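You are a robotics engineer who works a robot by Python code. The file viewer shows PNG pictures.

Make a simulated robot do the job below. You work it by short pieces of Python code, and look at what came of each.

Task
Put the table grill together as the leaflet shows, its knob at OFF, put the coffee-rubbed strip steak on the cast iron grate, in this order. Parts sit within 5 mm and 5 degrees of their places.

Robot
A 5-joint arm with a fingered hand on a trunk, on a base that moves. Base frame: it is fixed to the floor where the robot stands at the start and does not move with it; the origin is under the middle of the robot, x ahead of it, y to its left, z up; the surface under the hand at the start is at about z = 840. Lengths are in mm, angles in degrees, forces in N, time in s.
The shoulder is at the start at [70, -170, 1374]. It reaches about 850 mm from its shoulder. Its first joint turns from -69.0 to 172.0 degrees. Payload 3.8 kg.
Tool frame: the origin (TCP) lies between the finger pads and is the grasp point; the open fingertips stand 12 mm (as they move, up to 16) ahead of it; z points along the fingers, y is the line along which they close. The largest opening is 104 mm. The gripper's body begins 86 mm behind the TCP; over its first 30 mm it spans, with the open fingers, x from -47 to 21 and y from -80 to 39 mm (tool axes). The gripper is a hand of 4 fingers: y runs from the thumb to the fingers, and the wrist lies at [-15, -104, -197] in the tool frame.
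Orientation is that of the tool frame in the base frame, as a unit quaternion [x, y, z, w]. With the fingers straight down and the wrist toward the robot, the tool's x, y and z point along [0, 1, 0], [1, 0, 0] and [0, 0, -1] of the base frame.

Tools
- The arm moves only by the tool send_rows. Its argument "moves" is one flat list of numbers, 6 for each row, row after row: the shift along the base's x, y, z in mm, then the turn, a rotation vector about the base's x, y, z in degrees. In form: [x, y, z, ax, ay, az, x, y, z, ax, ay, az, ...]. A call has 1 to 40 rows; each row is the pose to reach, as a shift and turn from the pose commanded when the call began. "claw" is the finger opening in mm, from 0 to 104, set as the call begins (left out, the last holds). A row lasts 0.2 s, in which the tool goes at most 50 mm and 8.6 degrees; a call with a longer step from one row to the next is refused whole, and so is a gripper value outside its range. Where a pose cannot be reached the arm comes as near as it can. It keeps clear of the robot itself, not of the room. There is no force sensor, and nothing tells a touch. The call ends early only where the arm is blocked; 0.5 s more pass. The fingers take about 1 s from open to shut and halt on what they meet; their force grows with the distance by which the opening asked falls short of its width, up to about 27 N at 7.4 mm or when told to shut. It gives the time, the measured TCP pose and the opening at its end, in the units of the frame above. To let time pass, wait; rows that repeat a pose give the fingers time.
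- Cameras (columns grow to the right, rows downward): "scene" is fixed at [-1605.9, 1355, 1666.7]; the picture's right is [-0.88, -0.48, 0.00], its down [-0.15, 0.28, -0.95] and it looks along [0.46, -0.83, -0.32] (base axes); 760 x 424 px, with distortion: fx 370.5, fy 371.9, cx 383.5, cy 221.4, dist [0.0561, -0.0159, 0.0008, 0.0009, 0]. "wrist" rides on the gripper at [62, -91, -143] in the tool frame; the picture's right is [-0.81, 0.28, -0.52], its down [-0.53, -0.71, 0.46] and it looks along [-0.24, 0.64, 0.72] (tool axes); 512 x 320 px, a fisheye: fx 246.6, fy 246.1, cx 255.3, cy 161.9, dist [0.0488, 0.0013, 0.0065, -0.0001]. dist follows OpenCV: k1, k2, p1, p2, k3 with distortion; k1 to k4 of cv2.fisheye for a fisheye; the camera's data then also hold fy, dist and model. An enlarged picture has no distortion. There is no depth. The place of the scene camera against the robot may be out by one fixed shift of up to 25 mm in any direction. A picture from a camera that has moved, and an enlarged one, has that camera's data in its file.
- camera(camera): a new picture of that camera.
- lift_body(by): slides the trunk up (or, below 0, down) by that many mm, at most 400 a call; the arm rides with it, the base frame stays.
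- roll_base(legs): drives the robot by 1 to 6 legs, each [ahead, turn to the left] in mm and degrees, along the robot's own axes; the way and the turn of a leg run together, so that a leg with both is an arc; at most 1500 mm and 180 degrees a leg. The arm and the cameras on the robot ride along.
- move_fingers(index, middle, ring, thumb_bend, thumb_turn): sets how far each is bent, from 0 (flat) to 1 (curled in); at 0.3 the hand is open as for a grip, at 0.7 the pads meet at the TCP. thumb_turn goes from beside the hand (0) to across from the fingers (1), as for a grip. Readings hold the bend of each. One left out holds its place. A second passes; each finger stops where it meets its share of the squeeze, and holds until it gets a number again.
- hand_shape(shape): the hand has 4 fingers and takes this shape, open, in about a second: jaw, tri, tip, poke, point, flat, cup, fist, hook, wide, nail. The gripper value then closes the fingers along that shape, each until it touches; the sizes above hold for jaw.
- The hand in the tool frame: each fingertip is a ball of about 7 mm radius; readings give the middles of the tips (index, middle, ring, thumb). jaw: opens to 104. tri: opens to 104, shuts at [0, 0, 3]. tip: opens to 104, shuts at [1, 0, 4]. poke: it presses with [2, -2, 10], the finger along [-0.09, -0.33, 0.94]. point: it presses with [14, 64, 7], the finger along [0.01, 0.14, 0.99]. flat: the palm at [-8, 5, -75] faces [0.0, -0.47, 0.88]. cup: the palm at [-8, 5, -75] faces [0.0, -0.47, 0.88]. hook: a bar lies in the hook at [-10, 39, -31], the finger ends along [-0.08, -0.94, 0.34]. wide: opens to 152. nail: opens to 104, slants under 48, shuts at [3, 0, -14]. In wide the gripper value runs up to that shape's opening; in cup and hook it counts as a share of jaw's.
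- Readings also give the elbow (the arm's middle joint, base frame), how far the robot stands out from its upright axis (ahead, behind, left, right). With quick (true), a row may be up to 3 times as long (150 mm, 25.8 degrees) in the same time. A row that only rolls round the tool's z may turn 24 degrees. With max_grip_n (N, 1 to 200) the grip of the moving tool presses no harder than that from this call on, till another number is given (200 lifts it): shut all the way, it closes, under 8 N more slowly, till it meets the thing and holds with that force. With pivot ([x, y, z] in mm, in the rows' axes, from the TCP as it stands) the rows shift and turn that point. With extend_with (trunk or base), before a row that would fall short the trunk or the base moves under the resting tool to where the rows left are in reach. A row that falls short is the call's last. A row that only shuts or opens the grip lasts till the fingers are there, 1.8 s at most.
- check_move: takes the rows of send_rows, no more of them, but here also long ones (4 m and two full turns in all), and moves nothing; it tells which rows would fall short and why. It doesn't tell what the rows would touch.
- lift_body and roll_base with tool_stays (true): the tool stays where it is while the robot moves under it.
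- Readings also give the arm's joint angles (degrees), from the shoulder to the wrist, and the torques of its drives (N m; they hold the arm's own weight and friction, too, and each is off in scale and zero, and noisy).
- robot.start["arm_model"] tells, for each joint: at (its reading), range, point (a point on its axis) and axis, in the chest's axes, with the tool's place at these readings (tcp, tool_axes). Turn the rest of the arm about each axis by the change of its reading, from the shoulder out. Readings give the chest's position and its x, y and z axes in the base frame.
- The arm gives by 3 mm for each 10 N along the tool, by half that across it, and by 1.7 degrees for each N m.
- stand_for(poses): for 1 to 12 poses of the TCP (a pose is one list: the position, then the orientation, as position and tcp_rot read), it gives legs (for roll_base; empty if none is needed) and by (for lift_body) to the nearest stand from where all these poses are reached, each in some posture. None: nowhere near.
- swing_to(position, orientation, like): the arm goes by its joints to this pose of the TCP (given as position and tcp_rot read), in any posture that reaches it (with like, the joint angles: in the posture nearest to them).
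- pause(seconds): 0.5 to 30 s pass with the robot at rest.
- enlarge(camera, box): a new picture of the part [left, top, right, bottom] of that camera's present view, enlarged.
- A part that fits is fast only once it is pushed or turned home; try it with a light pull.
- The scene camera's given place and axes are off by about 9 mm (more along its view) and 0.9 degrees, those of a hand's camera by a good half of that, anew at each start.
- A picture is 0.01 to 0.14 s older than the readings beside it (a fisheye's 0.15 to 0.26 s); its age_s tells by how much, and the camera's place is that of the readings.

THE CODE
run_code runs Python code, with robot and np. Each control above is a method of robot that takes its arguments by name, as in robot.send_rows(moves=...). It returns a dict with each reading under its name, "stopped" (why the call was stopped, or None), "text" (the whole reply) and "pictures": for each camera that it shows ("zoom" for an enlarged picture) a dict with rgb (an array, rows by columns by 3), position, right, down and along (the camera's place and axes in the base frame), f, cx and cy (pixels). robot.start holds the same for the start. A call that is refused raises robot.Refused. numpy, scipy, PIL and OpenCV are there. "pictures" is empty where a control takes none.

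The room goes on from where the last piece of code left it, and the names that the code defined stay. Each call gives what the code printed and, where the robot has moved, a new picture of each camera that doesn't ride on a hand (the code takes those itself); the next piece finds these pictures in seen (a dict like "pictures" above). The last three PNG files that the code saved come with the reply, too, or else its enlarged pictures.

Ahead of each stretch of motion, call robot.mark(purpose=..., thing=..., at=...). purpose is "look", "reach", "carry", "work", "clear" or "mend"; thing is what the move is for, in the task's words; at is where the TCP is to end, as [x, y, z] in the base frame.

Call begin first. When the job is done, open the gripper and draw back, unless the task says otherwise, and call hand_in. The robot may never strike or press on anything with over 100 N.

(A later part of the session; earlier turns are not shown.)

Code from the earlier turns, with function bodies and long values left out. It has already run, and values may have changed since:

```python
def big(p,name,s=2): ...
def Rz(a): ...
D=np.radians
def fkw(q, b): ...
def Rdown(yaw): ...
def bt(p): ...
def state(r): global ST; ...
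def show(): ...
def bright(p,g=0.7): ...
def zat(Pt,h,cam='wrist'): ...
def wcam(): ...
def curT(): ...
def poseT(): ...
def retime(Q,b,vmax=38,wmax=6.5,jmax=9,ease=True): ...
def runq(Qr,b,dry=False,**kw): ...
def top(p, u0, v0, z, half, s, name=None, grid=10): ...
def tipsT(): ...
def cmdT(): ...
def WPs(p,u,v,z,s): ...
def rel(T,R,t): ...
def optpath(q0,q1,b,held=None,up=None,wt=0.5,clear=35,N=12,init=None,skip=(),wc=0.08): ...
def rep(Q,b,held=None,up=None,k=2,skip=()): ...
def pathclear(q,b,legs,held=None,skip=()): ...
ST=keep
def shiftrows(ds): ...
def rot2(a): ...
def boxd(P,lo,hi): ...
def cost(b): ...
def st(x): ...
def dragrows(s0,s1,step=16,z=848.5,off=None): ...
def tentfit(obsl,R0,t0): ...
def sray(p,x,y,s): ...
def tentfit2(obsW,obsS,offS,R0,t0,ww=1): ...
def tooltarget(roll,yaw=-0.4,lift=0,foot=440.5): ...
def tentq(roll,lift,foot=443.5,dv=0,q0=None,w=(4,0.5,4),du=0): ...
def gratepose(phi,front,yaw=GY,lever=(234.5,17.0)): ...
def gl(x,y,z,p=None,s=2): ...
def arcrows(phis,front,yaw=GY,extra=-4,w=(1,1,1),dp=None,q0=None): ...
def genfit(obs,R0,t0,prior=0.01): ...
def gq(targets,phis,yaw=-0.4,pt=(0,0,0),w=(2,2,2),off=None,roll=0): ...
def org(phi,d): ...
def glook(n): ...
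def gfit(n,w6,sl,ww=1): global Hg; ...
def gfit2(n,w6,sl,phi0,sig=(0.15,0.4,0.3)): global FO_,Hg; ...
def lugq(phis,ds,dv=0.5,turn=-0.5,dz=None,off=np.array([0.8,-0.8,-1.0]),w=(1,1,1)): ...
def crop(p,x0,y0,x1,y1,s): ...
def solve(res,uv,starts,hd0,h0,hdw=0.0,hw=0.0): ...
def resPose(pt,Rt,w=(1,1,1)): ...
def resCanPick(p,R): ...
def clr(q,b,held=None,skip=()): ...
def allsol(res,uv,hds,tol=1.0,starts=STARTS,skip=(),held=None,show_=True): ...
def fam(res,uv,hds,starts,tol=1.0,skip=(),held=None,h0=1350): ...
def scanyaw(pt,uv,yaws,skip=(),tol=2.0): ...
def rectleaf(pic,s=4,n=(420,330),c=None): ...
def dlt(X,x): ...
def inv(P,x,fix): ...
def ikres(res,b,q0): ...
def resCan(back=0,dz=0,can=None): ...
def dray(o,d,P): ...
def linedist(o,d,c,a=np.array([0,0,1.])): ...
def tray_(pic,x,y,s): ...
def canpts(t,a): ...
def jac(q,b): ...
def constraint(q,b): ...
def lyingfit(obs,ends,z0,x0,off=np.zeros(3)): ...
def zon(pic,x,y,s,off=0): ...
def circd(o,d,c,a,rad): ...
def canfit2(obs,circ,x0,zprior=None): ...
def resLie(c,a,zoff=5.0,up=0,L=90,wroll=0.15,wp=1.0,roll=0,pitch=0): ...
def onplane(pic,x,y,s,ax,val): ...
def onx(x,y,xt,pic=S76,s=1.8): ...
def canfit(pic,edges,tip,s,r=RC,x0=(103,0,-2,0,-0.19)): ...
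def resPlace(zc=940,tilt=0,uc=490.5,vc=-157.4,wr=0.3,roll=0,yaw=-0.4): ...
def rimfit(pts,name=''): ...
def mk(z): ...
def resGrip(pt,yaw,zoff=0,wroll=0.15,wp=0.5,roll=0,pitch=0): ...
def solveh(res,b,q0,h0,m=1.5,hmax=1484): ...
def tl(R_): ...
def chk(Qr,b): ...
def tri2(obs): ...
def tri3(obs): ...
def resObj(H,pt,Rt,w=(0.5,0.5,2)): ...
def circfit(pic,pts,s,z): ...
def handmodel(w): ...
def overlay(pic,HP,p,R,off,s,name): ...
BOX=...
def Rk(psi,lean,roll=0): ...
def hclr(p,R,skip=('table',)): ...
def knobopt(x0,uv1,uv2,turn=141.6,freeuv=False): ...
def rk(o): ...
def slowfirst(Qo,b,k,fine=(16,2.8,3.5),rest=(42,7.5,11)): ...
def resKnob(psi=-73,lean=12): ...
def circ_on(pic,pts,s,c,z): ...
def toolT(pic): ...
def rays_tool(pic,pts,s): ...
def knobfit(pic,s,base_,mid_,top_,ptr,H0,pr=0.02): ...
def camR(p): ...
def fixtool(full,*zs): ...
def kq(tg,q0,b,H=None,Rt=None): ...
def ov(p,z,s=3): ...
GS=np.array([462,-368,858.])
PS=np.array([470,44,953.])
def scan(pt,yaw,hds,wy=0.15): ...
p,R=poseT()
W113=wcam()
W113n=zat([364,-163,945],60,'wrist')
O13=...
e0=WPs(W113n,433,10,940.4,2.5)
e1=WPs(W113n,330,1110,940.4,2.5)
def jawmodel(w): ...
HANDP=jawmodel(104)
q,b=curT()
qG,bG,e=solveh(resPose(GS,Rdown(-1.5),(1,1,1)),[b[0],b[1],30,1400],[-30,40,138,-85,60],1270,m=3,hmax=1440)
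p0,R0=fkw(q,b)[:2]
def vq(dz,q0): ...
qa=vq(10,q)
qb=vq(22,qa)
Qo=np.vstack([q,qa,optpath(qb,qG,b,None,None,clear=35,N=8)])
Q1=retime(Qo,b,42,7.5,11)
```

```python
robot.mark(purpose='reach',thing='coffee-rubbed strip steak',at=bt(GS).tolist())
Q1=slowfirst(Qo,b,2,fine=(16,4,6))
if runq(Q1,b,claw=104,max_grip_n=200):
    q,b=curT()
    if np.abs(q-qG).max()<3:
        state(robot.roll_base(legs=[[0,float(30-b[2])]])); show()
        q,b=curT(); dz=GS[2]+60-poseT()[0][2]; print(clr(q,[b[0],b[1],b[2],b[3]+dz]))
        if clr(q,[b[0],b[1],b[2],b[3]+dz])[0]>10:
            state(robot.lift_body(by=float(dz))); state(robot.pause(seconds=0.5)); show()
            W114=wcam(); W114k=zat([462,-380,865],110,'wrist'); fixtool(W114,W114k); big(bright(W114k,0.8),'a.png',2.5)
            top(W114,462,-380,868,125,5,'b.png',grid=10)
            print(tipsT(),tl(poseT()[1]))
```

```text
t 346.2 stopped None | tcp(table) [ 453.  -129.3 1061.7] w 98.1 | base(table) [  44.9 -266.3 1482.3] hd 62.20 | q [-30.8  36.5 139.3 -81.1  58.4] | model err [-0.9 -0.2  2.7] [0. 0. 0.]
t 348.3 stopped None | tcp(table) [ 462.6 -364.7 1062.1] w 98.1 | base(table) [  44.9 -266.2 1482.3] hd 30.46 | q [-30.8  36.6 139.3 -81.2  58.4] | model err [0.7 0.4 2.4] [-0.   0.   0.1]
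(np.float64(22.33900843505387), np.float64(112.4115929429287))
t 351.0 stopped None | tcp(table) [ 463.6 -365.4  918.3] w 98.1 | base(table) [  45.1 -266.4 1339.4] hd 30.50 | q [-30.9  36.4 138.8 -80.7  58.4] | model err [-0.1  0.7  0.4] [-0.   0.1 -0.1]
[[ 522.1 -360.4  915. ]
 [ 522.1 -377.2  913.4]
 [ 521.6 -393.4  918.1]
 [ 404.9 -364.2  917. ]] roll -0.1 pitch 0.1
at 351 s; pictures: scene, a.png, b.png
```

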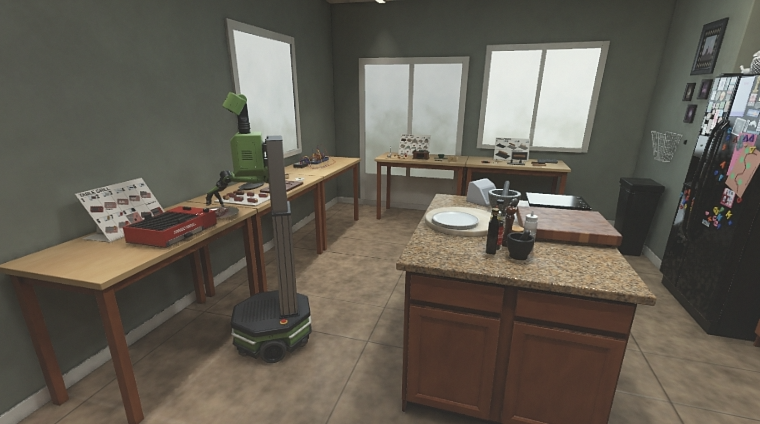

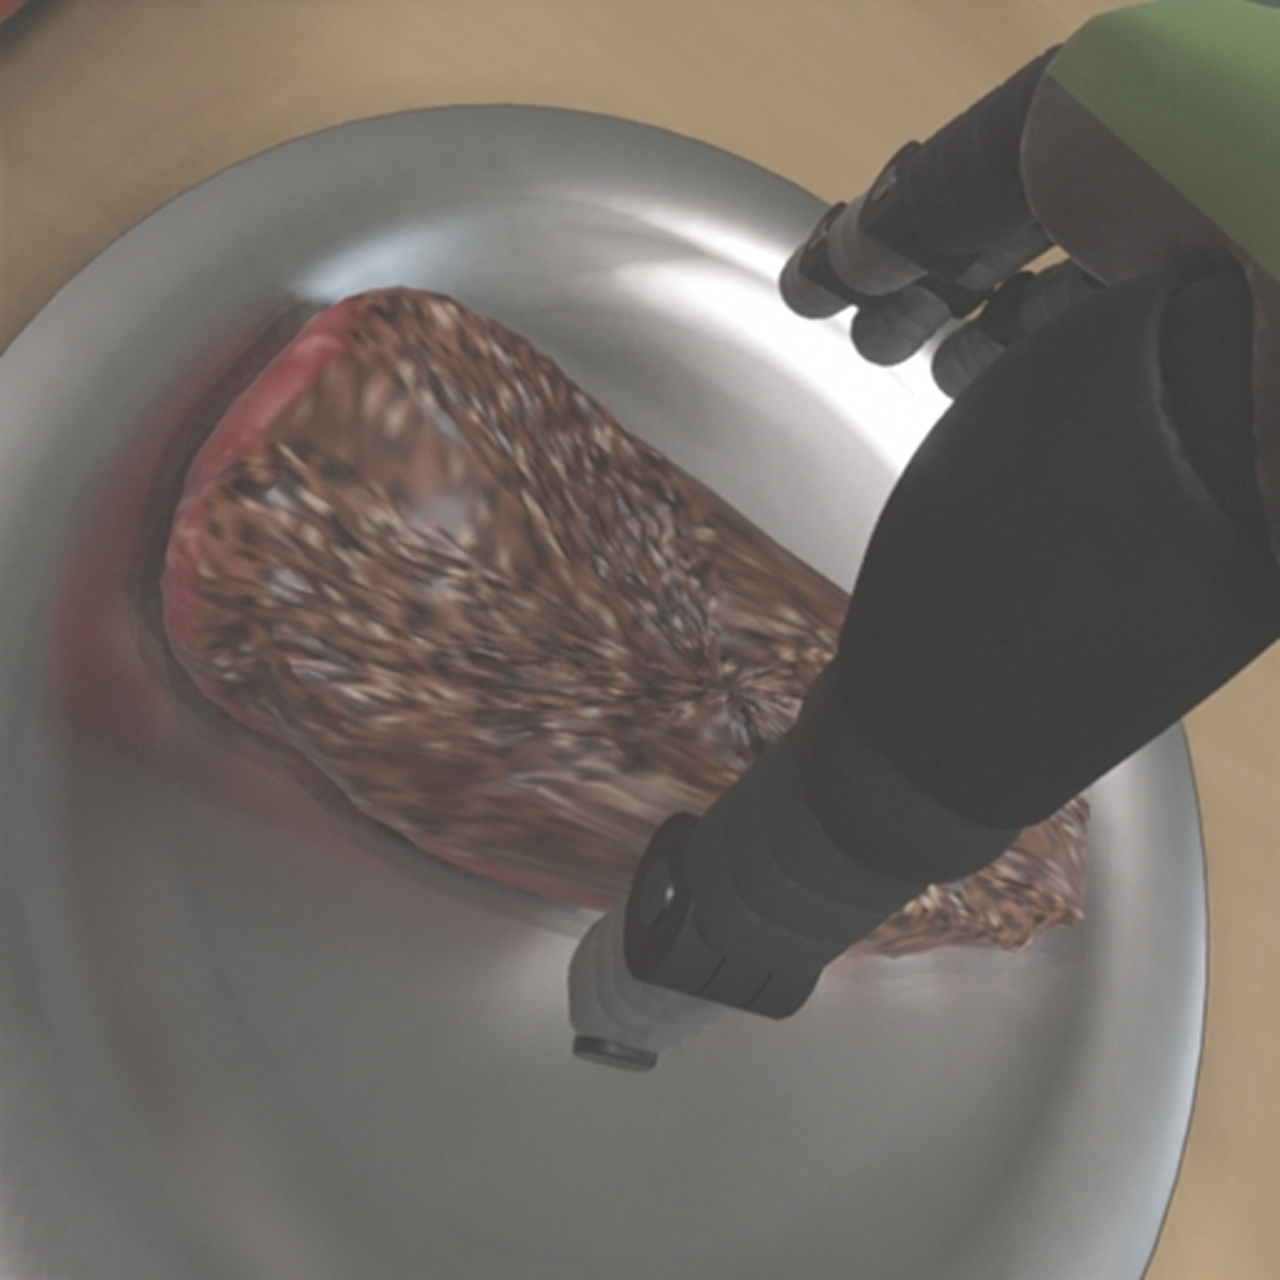

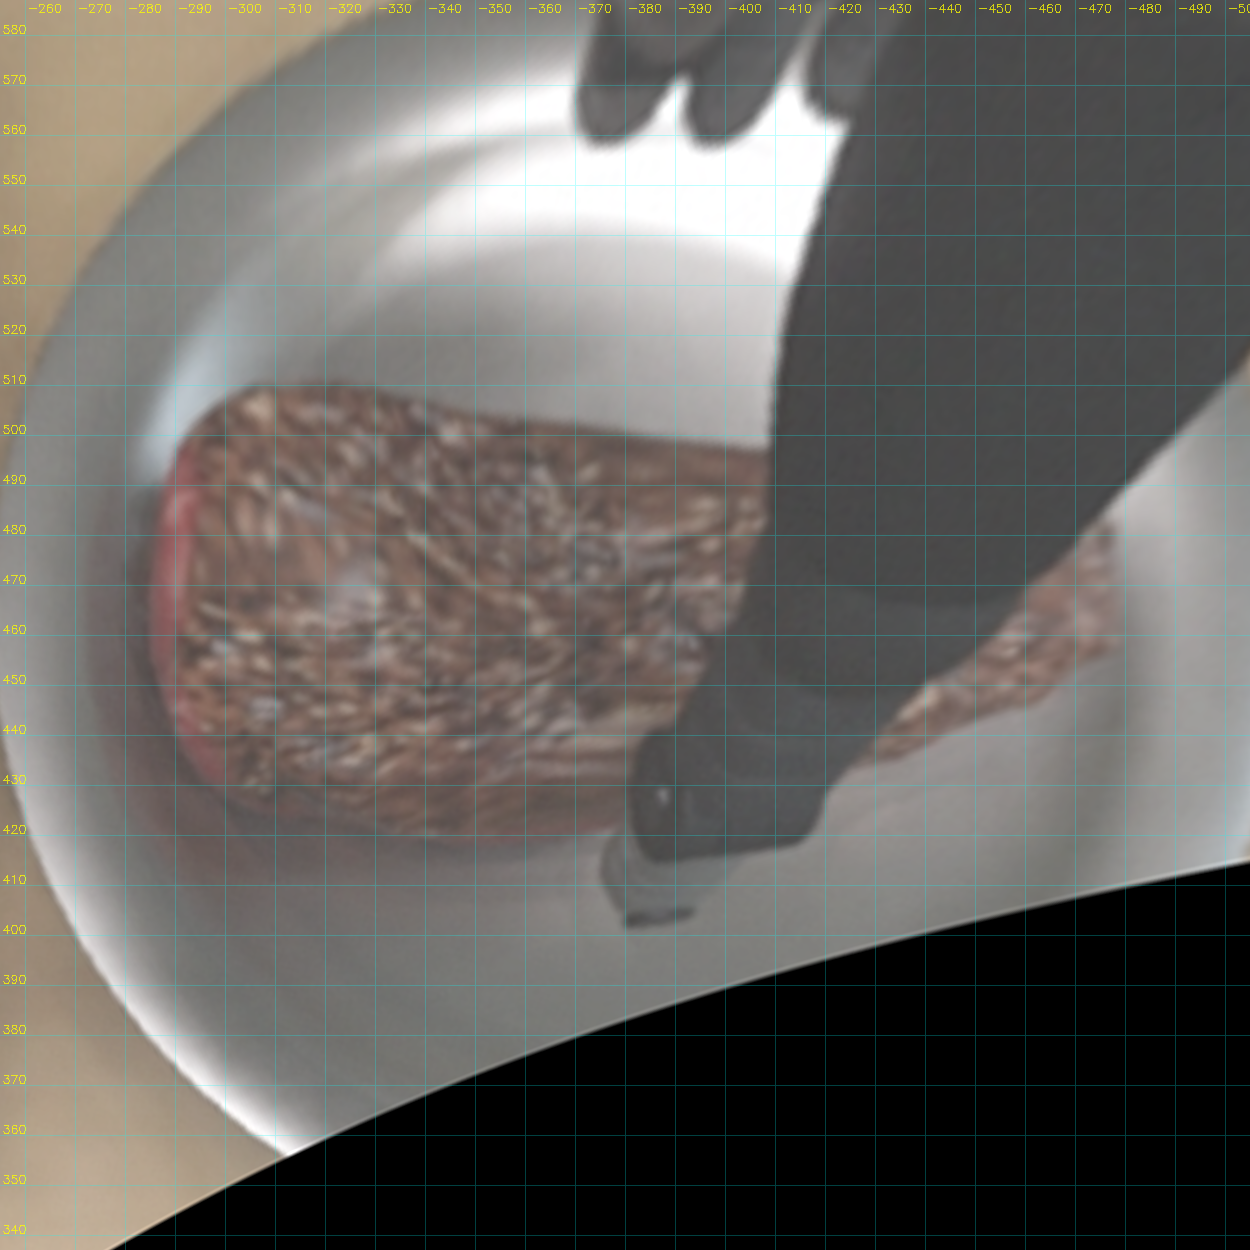

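```python
state(robot.lift_body(by=-60.5)); show(); print(tipsT(),cmdT(),tl(poseT()[1])); print(ST['text'].split('joint torques')[1][:60])
W115=wcam(); W115k=zat([455,-372,860],90,'wrist'); fixtool(W115,W115k); big(bright(W115k,0.8),'a.png',2.5)
S115=zat([455,-375,870],16,'scene'); big(bright(S115,0.8),'b.png',2)
```

```text
t 352.3 stopped None | tcp(table) [ 462.7 -365.5  859.2] w 98.1 | base(table) [  45.1 -265.9 1276.2] hd 30.50 | q [-30.8  36.6 139.4 -81.3  58.4] | model err [ 0.3  1.8 -0.4] [-0.   0.   0.1]
[[ 521.3 -360.6  856. ]
 [ 521.2 -377.4  854.4]
 [ 520.7 -393.6  859.1]
 [ 404.1 -364.1  857.8]] [ 463.6 -364.9  858.1] roll 0.0 pitch 0.0
: [1.09, 3.91, -0.95, 4.98, 0.03, 0.67, 0.04]
elbow: [326.9,
at 352 s; pictures: scene, a.png, b.png
```

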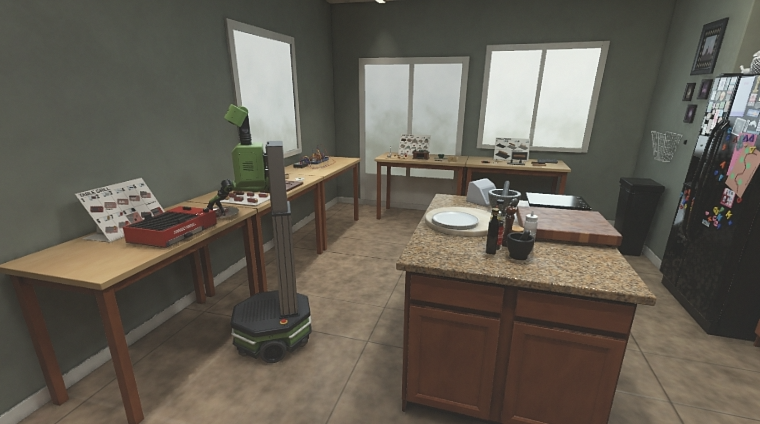

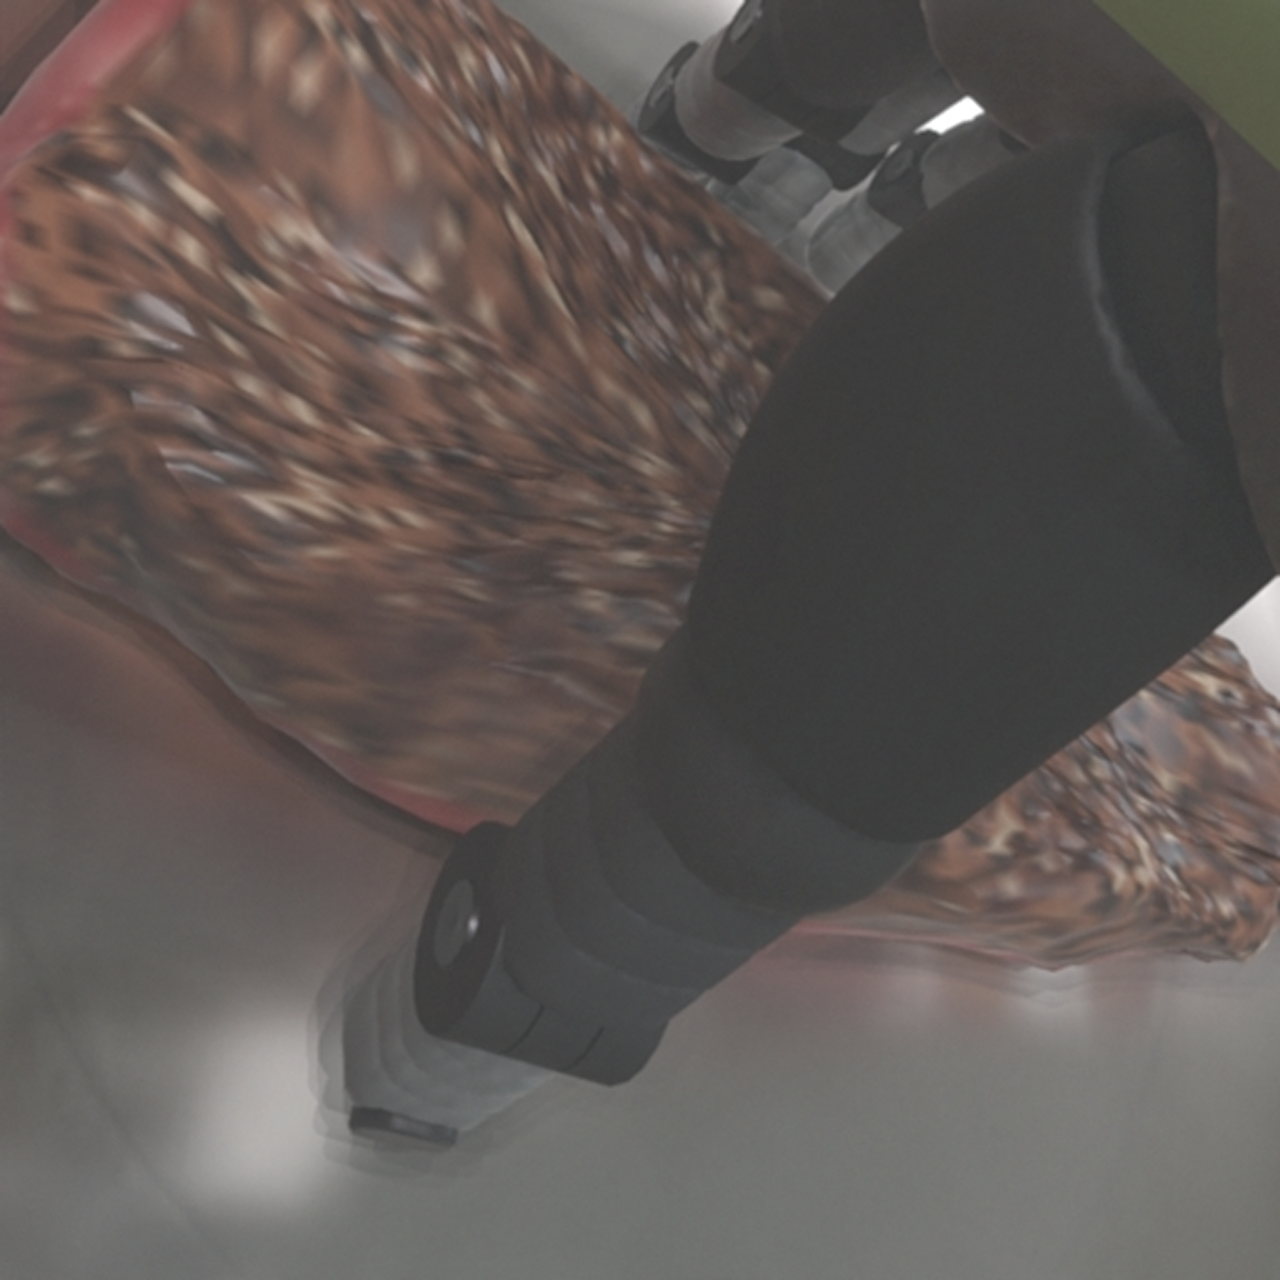

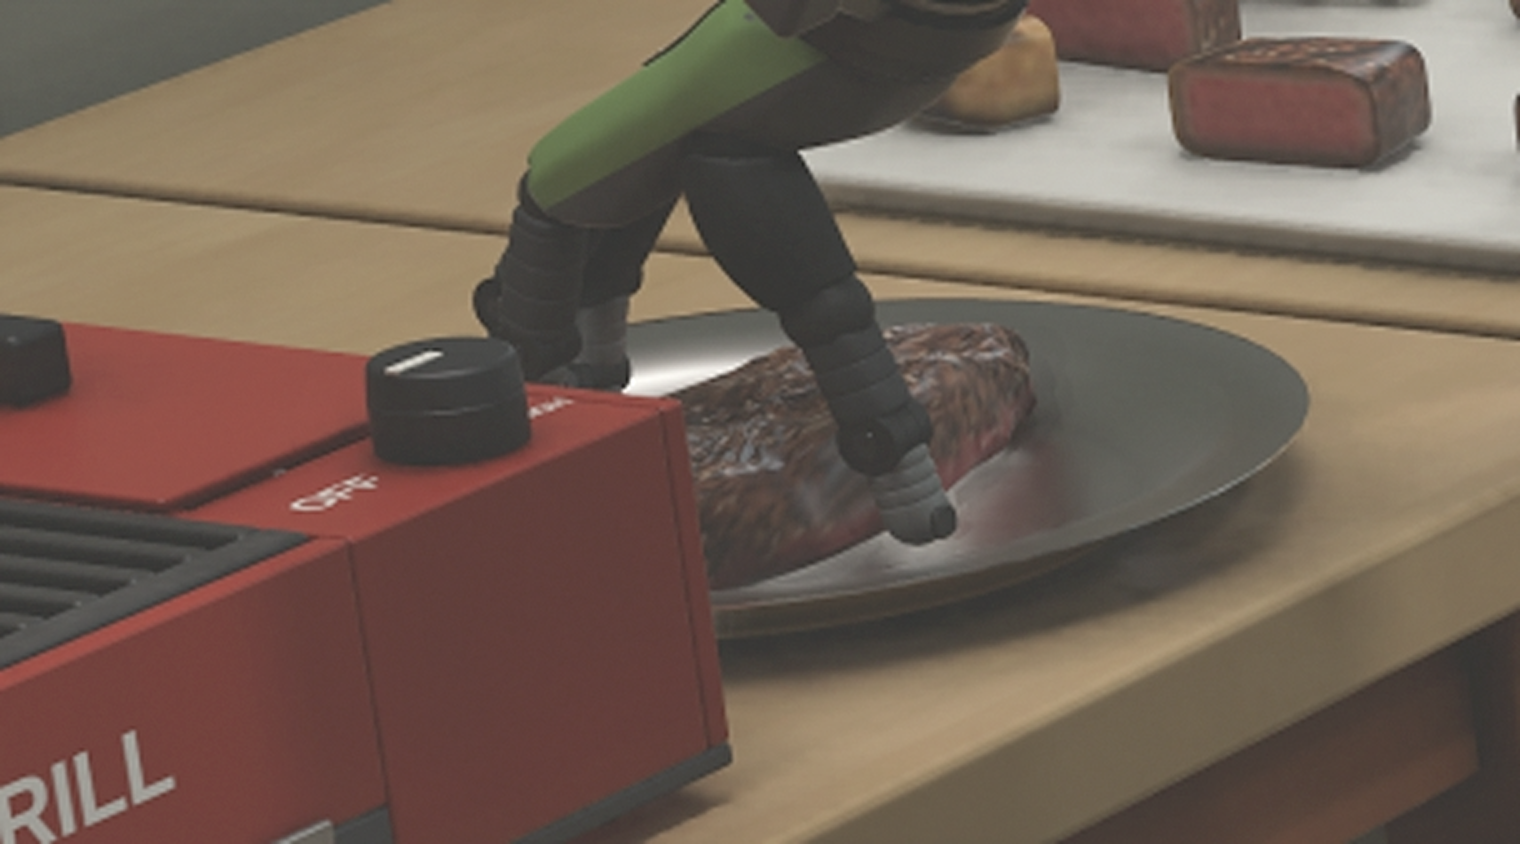

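```python
mv=shiftrows([[0,0,-2.5]]*6)
c_=robot.check_move(moves=mv)['text'].split('\n')[0]; print(c_)
if 'every row' in c_:
    state(robot.send_rows(moves=mv,claw=0,max_grip_n=20)); show(); print(tipsT(),cmdT(),tl(poseT()[1])); print(ST['text'].split('joint torques')[1][:60])
    p,R=poseT(); print([R.T@(t-p) for t in tipsT()])
    W116=wcam(); W116k=zat([455,-372,860],110,'wrist'); fixtool(W116,W116k); big(bright(W116k,0.8),'a.png',2.5)
    S116=zat([455,-375,870],16,'scene'); big(bright(S116,0.8),'b.png',2)
```

```text
every row is in reach
t 354.0 stopped None | tcp(table) [ 465.2 -365.9  855.6] w 65.8 | base(table) [  45.6 -266.  1276.2] hd 30.50 | q [-30.8  36.5 138.8 -80.7  58.4] | model err [-0.5  1.6  0.5] [ 0.   0.1 -0.1]
[[ 504.8 -360.6  852.2]
 [ 505.1 -377.4  851.2]
 [ 502.7 -393.5  855. ]
 [ 421.5 -365.   853.9]] [ 462.8 -364.9  855.3] roll 0.0 pitch 0.0
: [1.06, 4.3, -1.02, 4.89, 0.05, 0.51, 0.14]
elbow: [327.0, 
[array([ 6.1, 39.5,  3.4]), array([-10.7,  40.1,   4.4]), array([-26.9,  38. ,   0.6]), array([  0.1, -43.7,   1.7])]
at 354 s; pictures: scene, a.png, b.png
```

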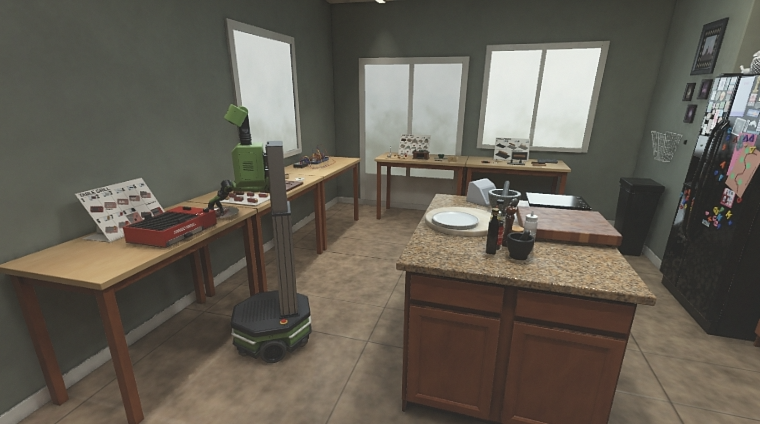

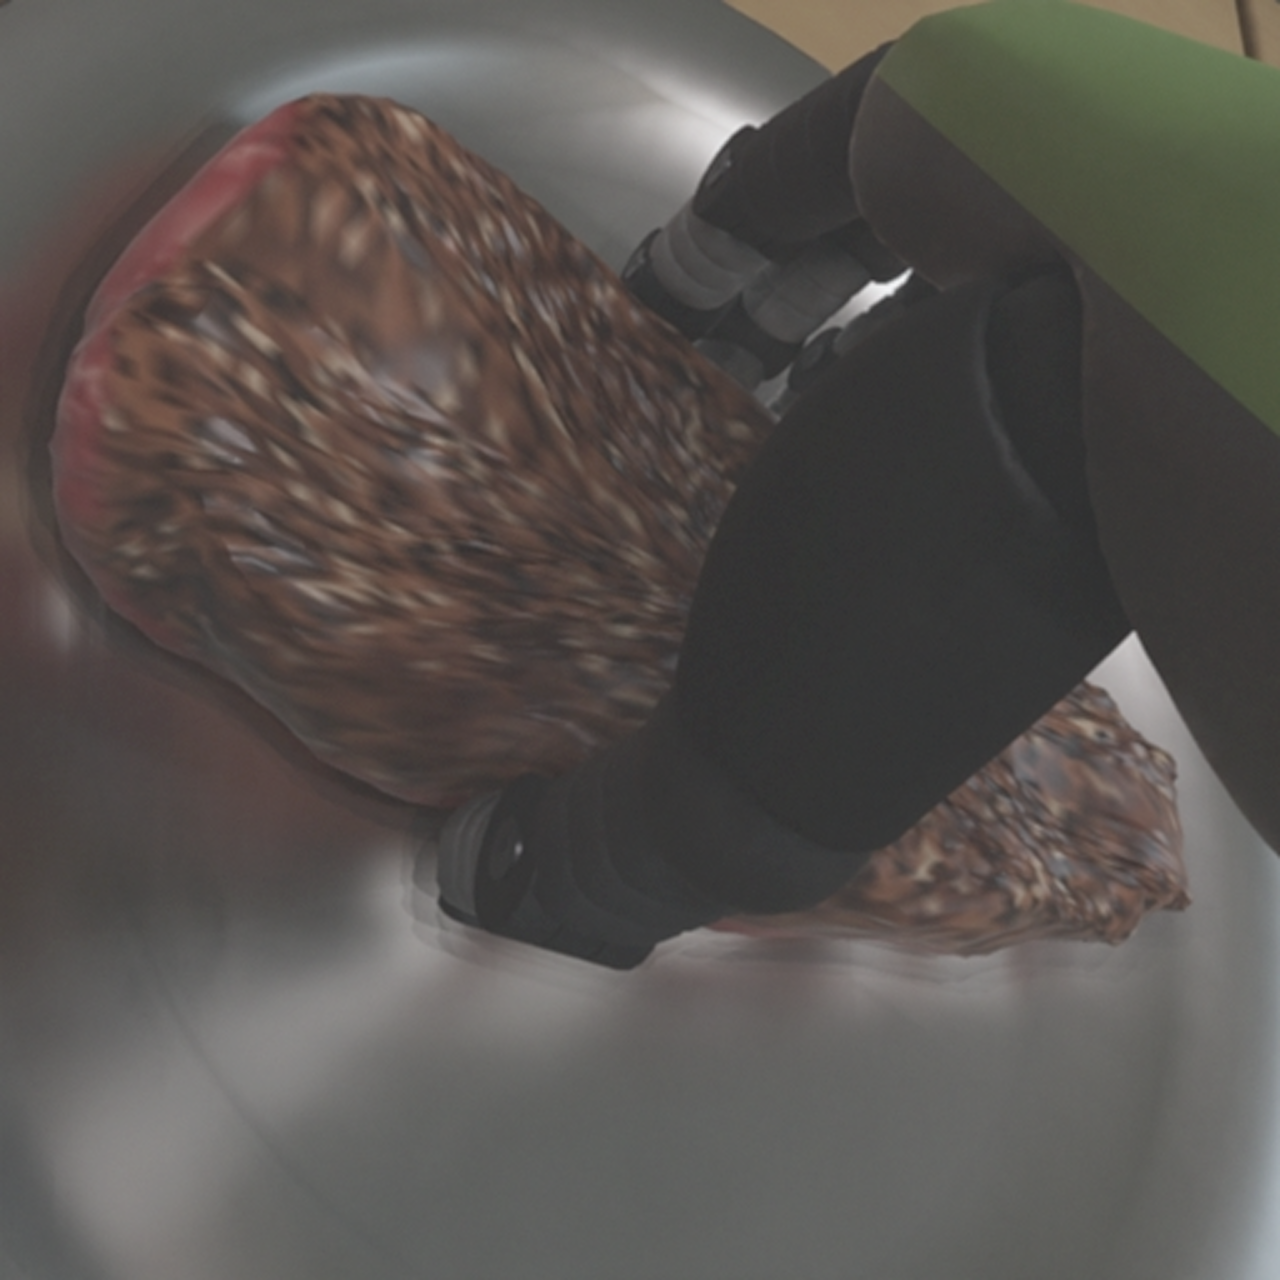

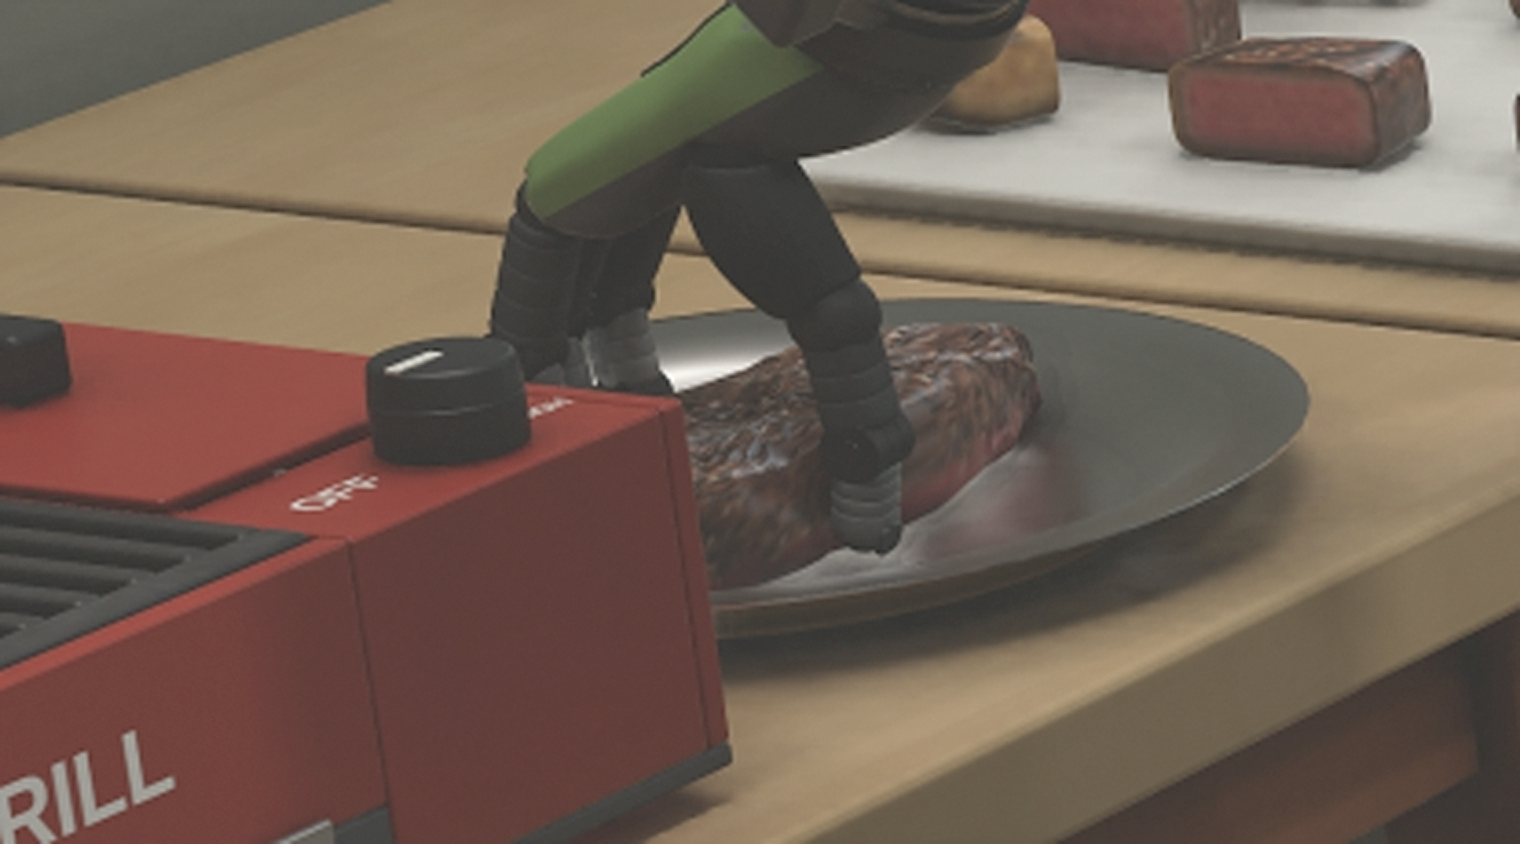

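```python
robot.mark(purpose='carry',thing='coffee-rubbed strip steak',at=bt([470,44,951]).tolist())
TG=poseT()
state(robot.lift_body(by=25)); show(); print(ST['text'].split('joint torques')[1][:60])
p,R=poseT(); print([R.T@(t-p) for t in tipsT()])
W117=wcam(); W117k=zat(poseT()[0]+[-10,-6,4],110,'wrist'); fixtool(W117,W117k); big(bright(W117k,0.8),'a.png',2.5)
S117=zat([455,-375,880],16,'scene'); big(bright(S117,0.8),'b.png',2)
```

```text
t 355.1 stopped None | tcp(table) [ 465.1 -365.4  880.5] w 60.9 | base(table) [  45.1 -266.  1300.2] hd 30.50 | q [-30.8  36.6 138.8 -80.8  58.5] | model err [-0.5  0.5 -0.3] [-0.   0.1 -0. ]
: [2.29, 5.22, -0.92, 6.09, 0.1, 0.66, 0.23]
elbow: [327.7, 
[array([ 5.8, 37.1,  4.1]), array([-11.1,  30.8,   3.9]), array([-28.6,  27.5,   1.2]), array([  1.1, -45.7,   3.2])]
at 356 s; pictures: scene, a.png, b.png
```

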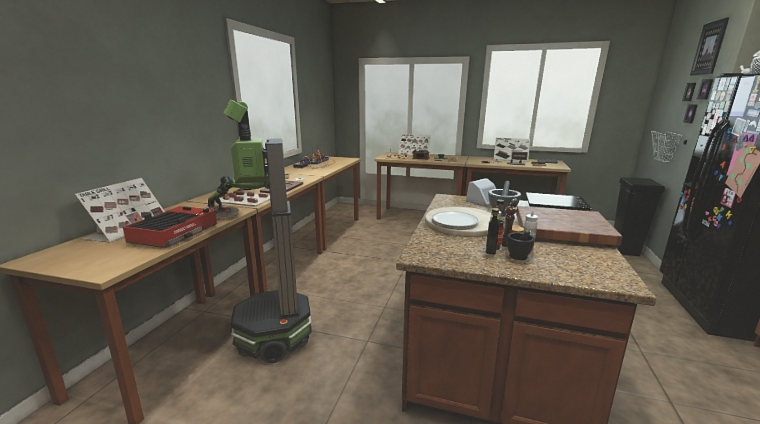

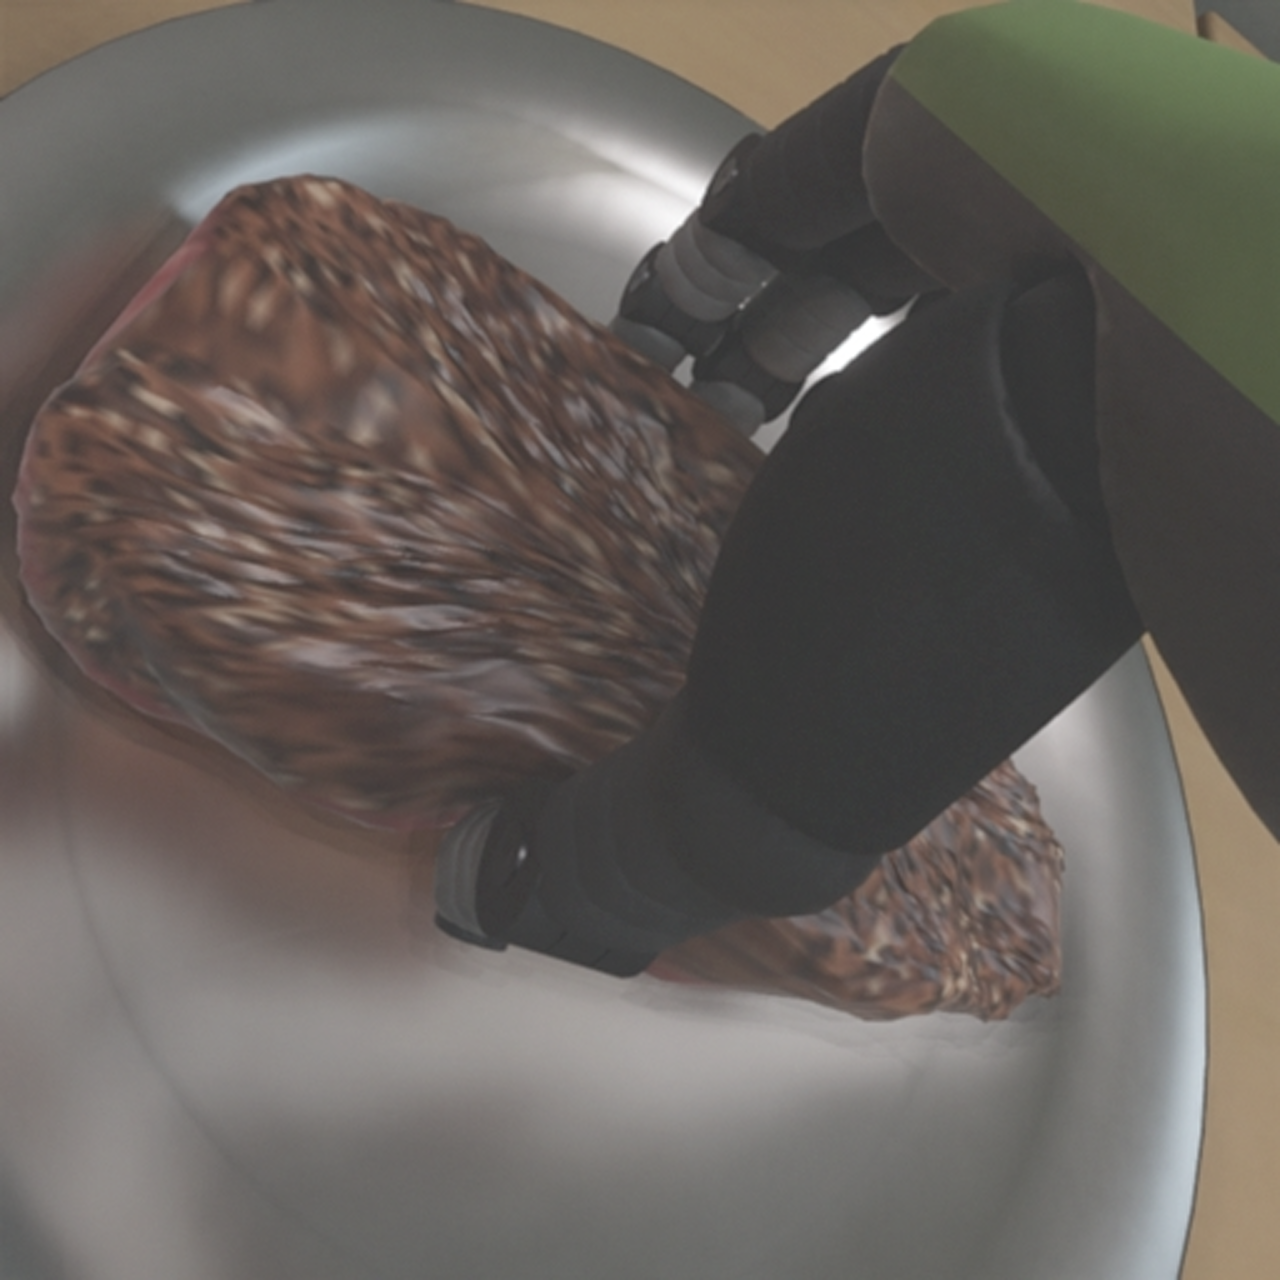

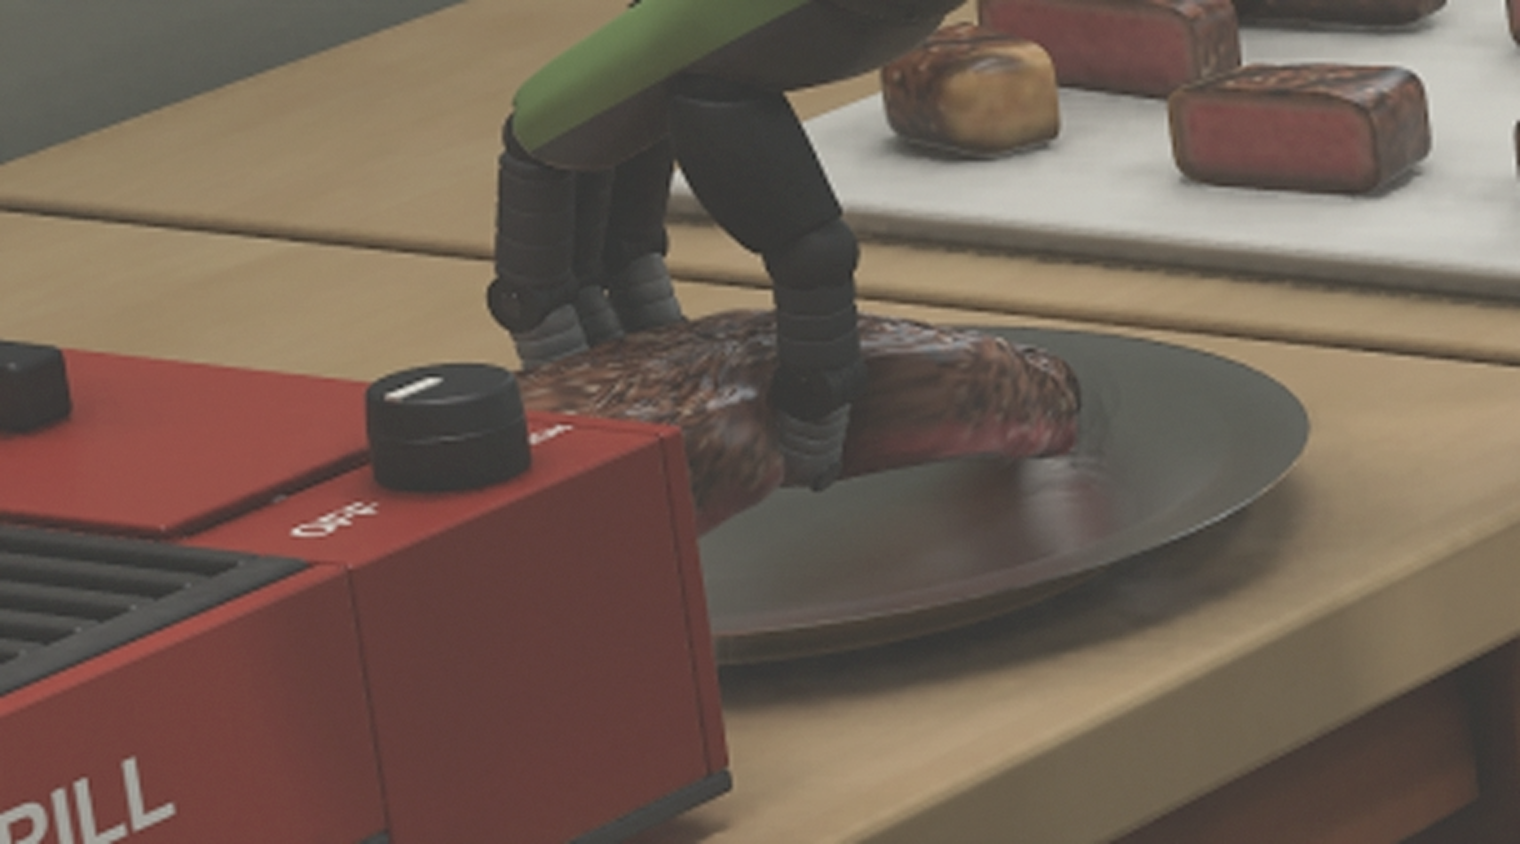

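```python
state(robot.lift_body(by=40)); show(); print(ST['text'].split('joint torques')[1][:60])
p,R=poseT(); print([R.T@(t-p) for t in tipsT()])
W118=wcam(); W118k=zat(poseT()[0]+[-10,-6,4],110,'wrist'); fixtool(W118,W118k); big(bright(W118k,0.8),'a.png',2.5)
S118=zat([455,-375,900],16,'scene'); big(bright(S118,0.8),'b.png',2)
```

```text
t 358.3 stopped None | tcp(table) [ 464.2 -365.2  920. ] w 26.8 | base(table) [  45.4 -267.4 1340. ] hd 30.50 | q [-30.9  36.7 138.9 -80.8  58.6] | model err [ 0.8 -1.1  0.3] [-0.   0.1  0. ]
: [1.82, 5.44, -0.93, 6.07, 0.01, 0.65, 0.15]
elbow: [326.7,
[array([ 6.3, 19.4,  3.2]), array([-10.7,  14.9,   3.8]), array([-28.2,  22.5,  -0.3]), array([  2.3, -22.6,   1.4])]
at 358 s; pictures: scene, a.png, b.png
```

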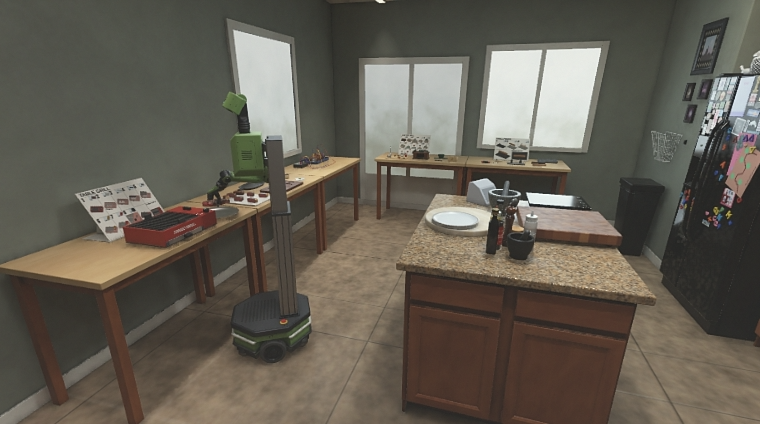

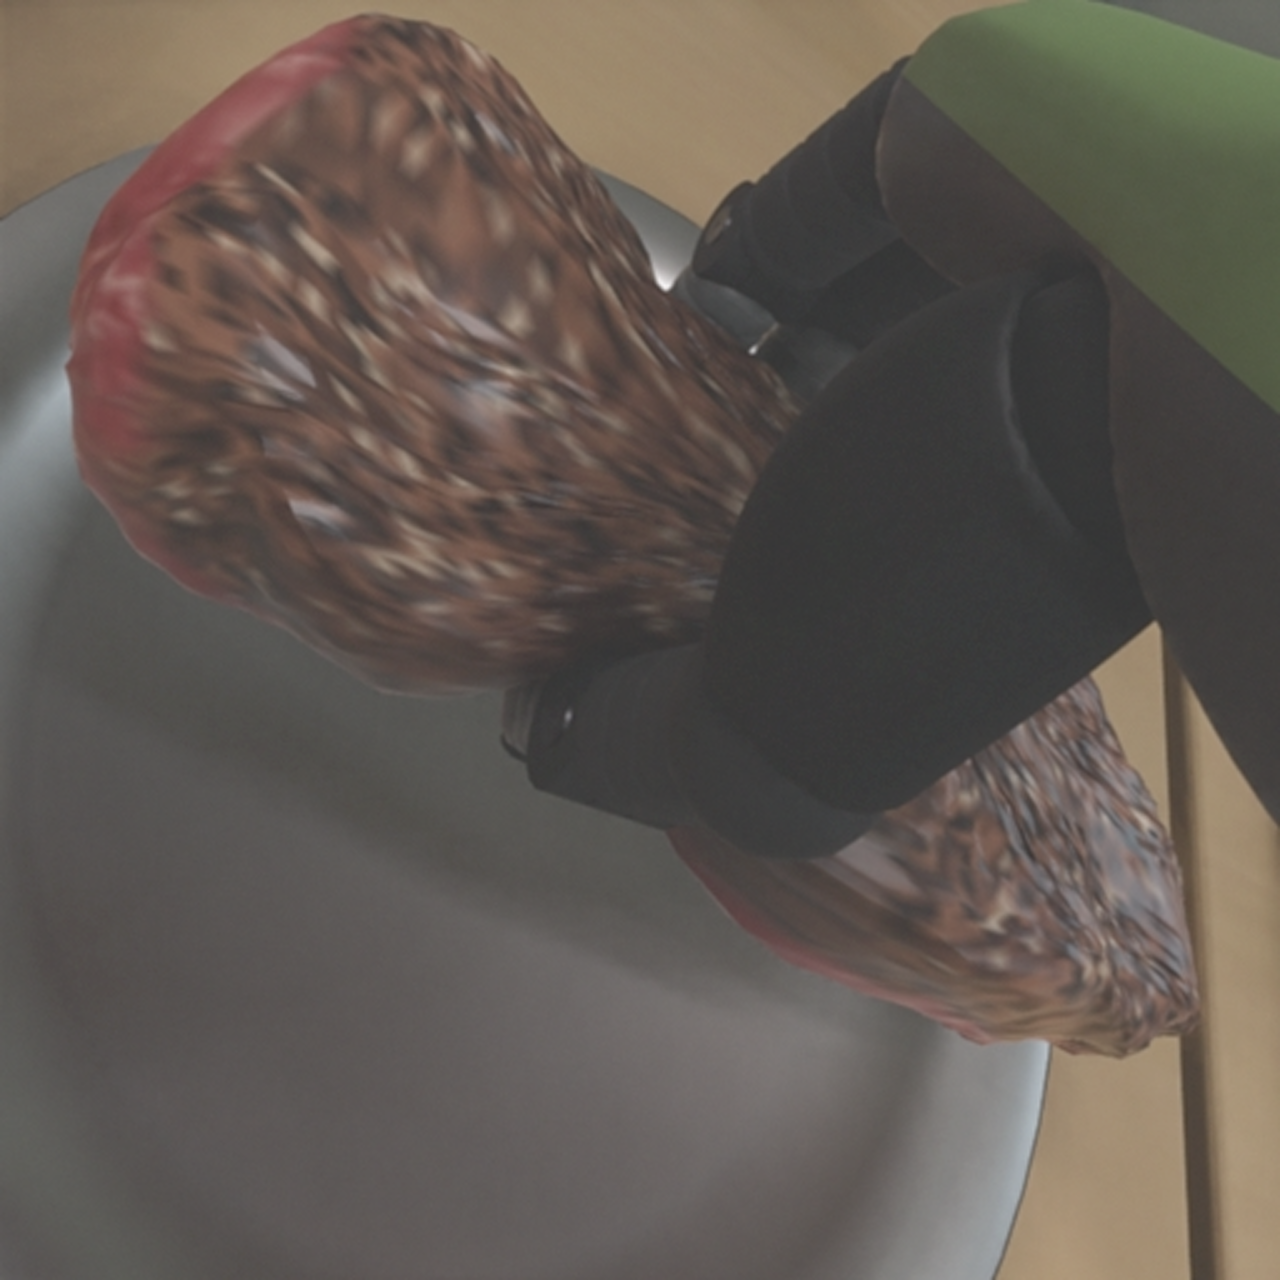

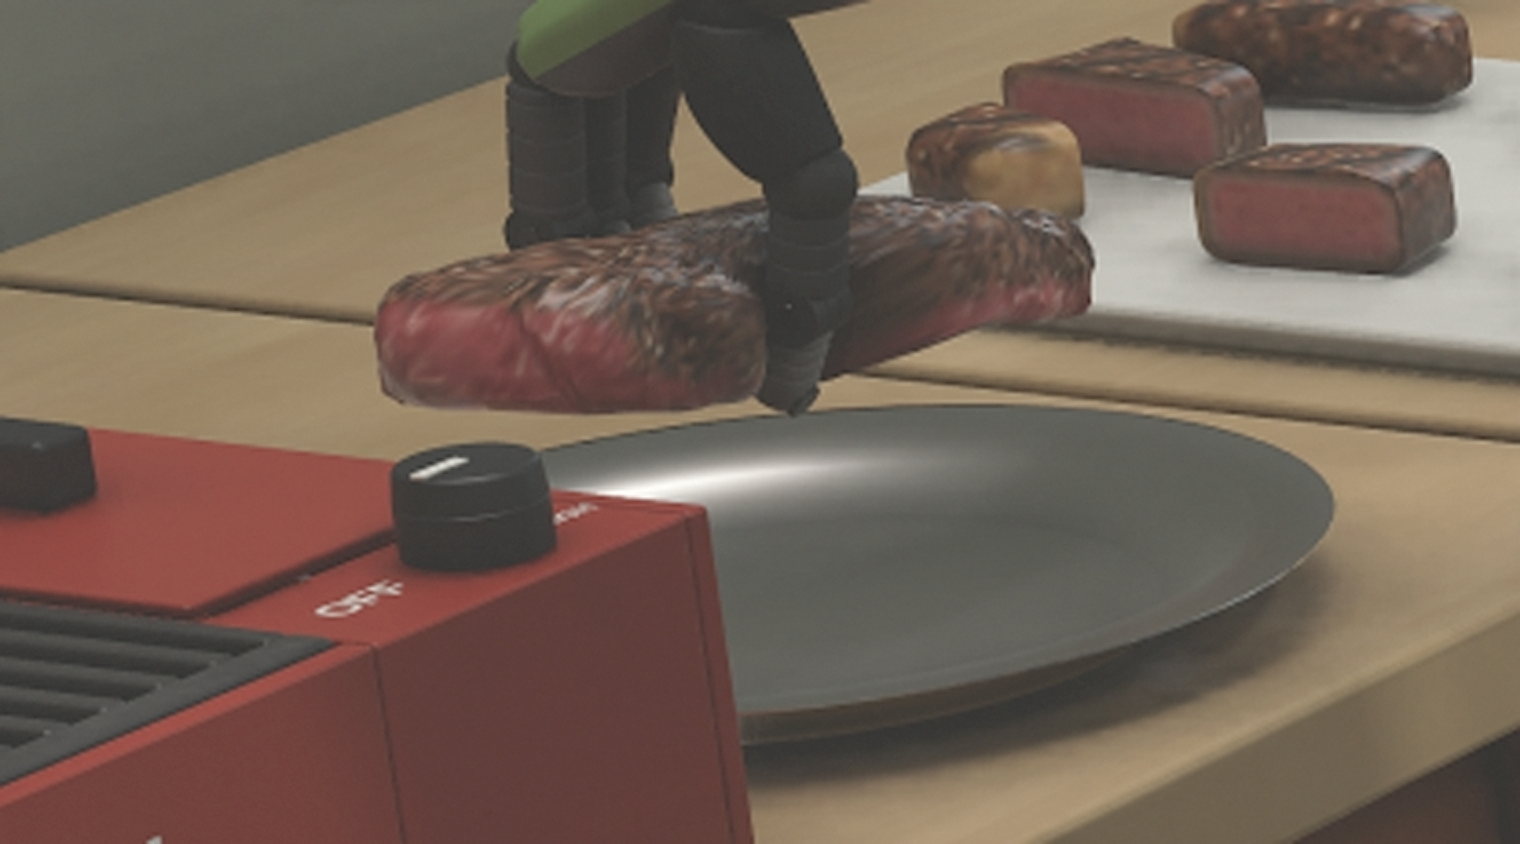

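```python
state(robot.lift_body(by=100)); show()
p,R=poseT(); print([R.T@(t-p) for t in tipsT()])
W119=wcam(); W119k=zat(poseT()[0]+[-10,-6,4],110,'wrist'); fixtool(W119,W119k); big(bright(W119k,0.8),'a.png',2.5)
S119=zat([455,-340,990],24,'scene'); big(bright(S119,0.8),'b.png',2)
```

```text
t 360.1 stopped None | tcp(table) [ 465.5 -364.9 1020.1] w 22.4 | base(table) [  45.1 -266.9 1441.3] hd 30.50 | q [-30.8  36.5 138.7 -80.7  58.4] | model err [-0.7 -0.9  0.5] [-0.   0.1  0. ]
[array([ 5., 15.,  3.]), array([-10.3,  10.3,   3. ]), array([-27.9,  20.4,  -0.7]), array([  1.9, -17.6,   0.5])]
at 360 s; pictures: scene, a.png, b.png
```

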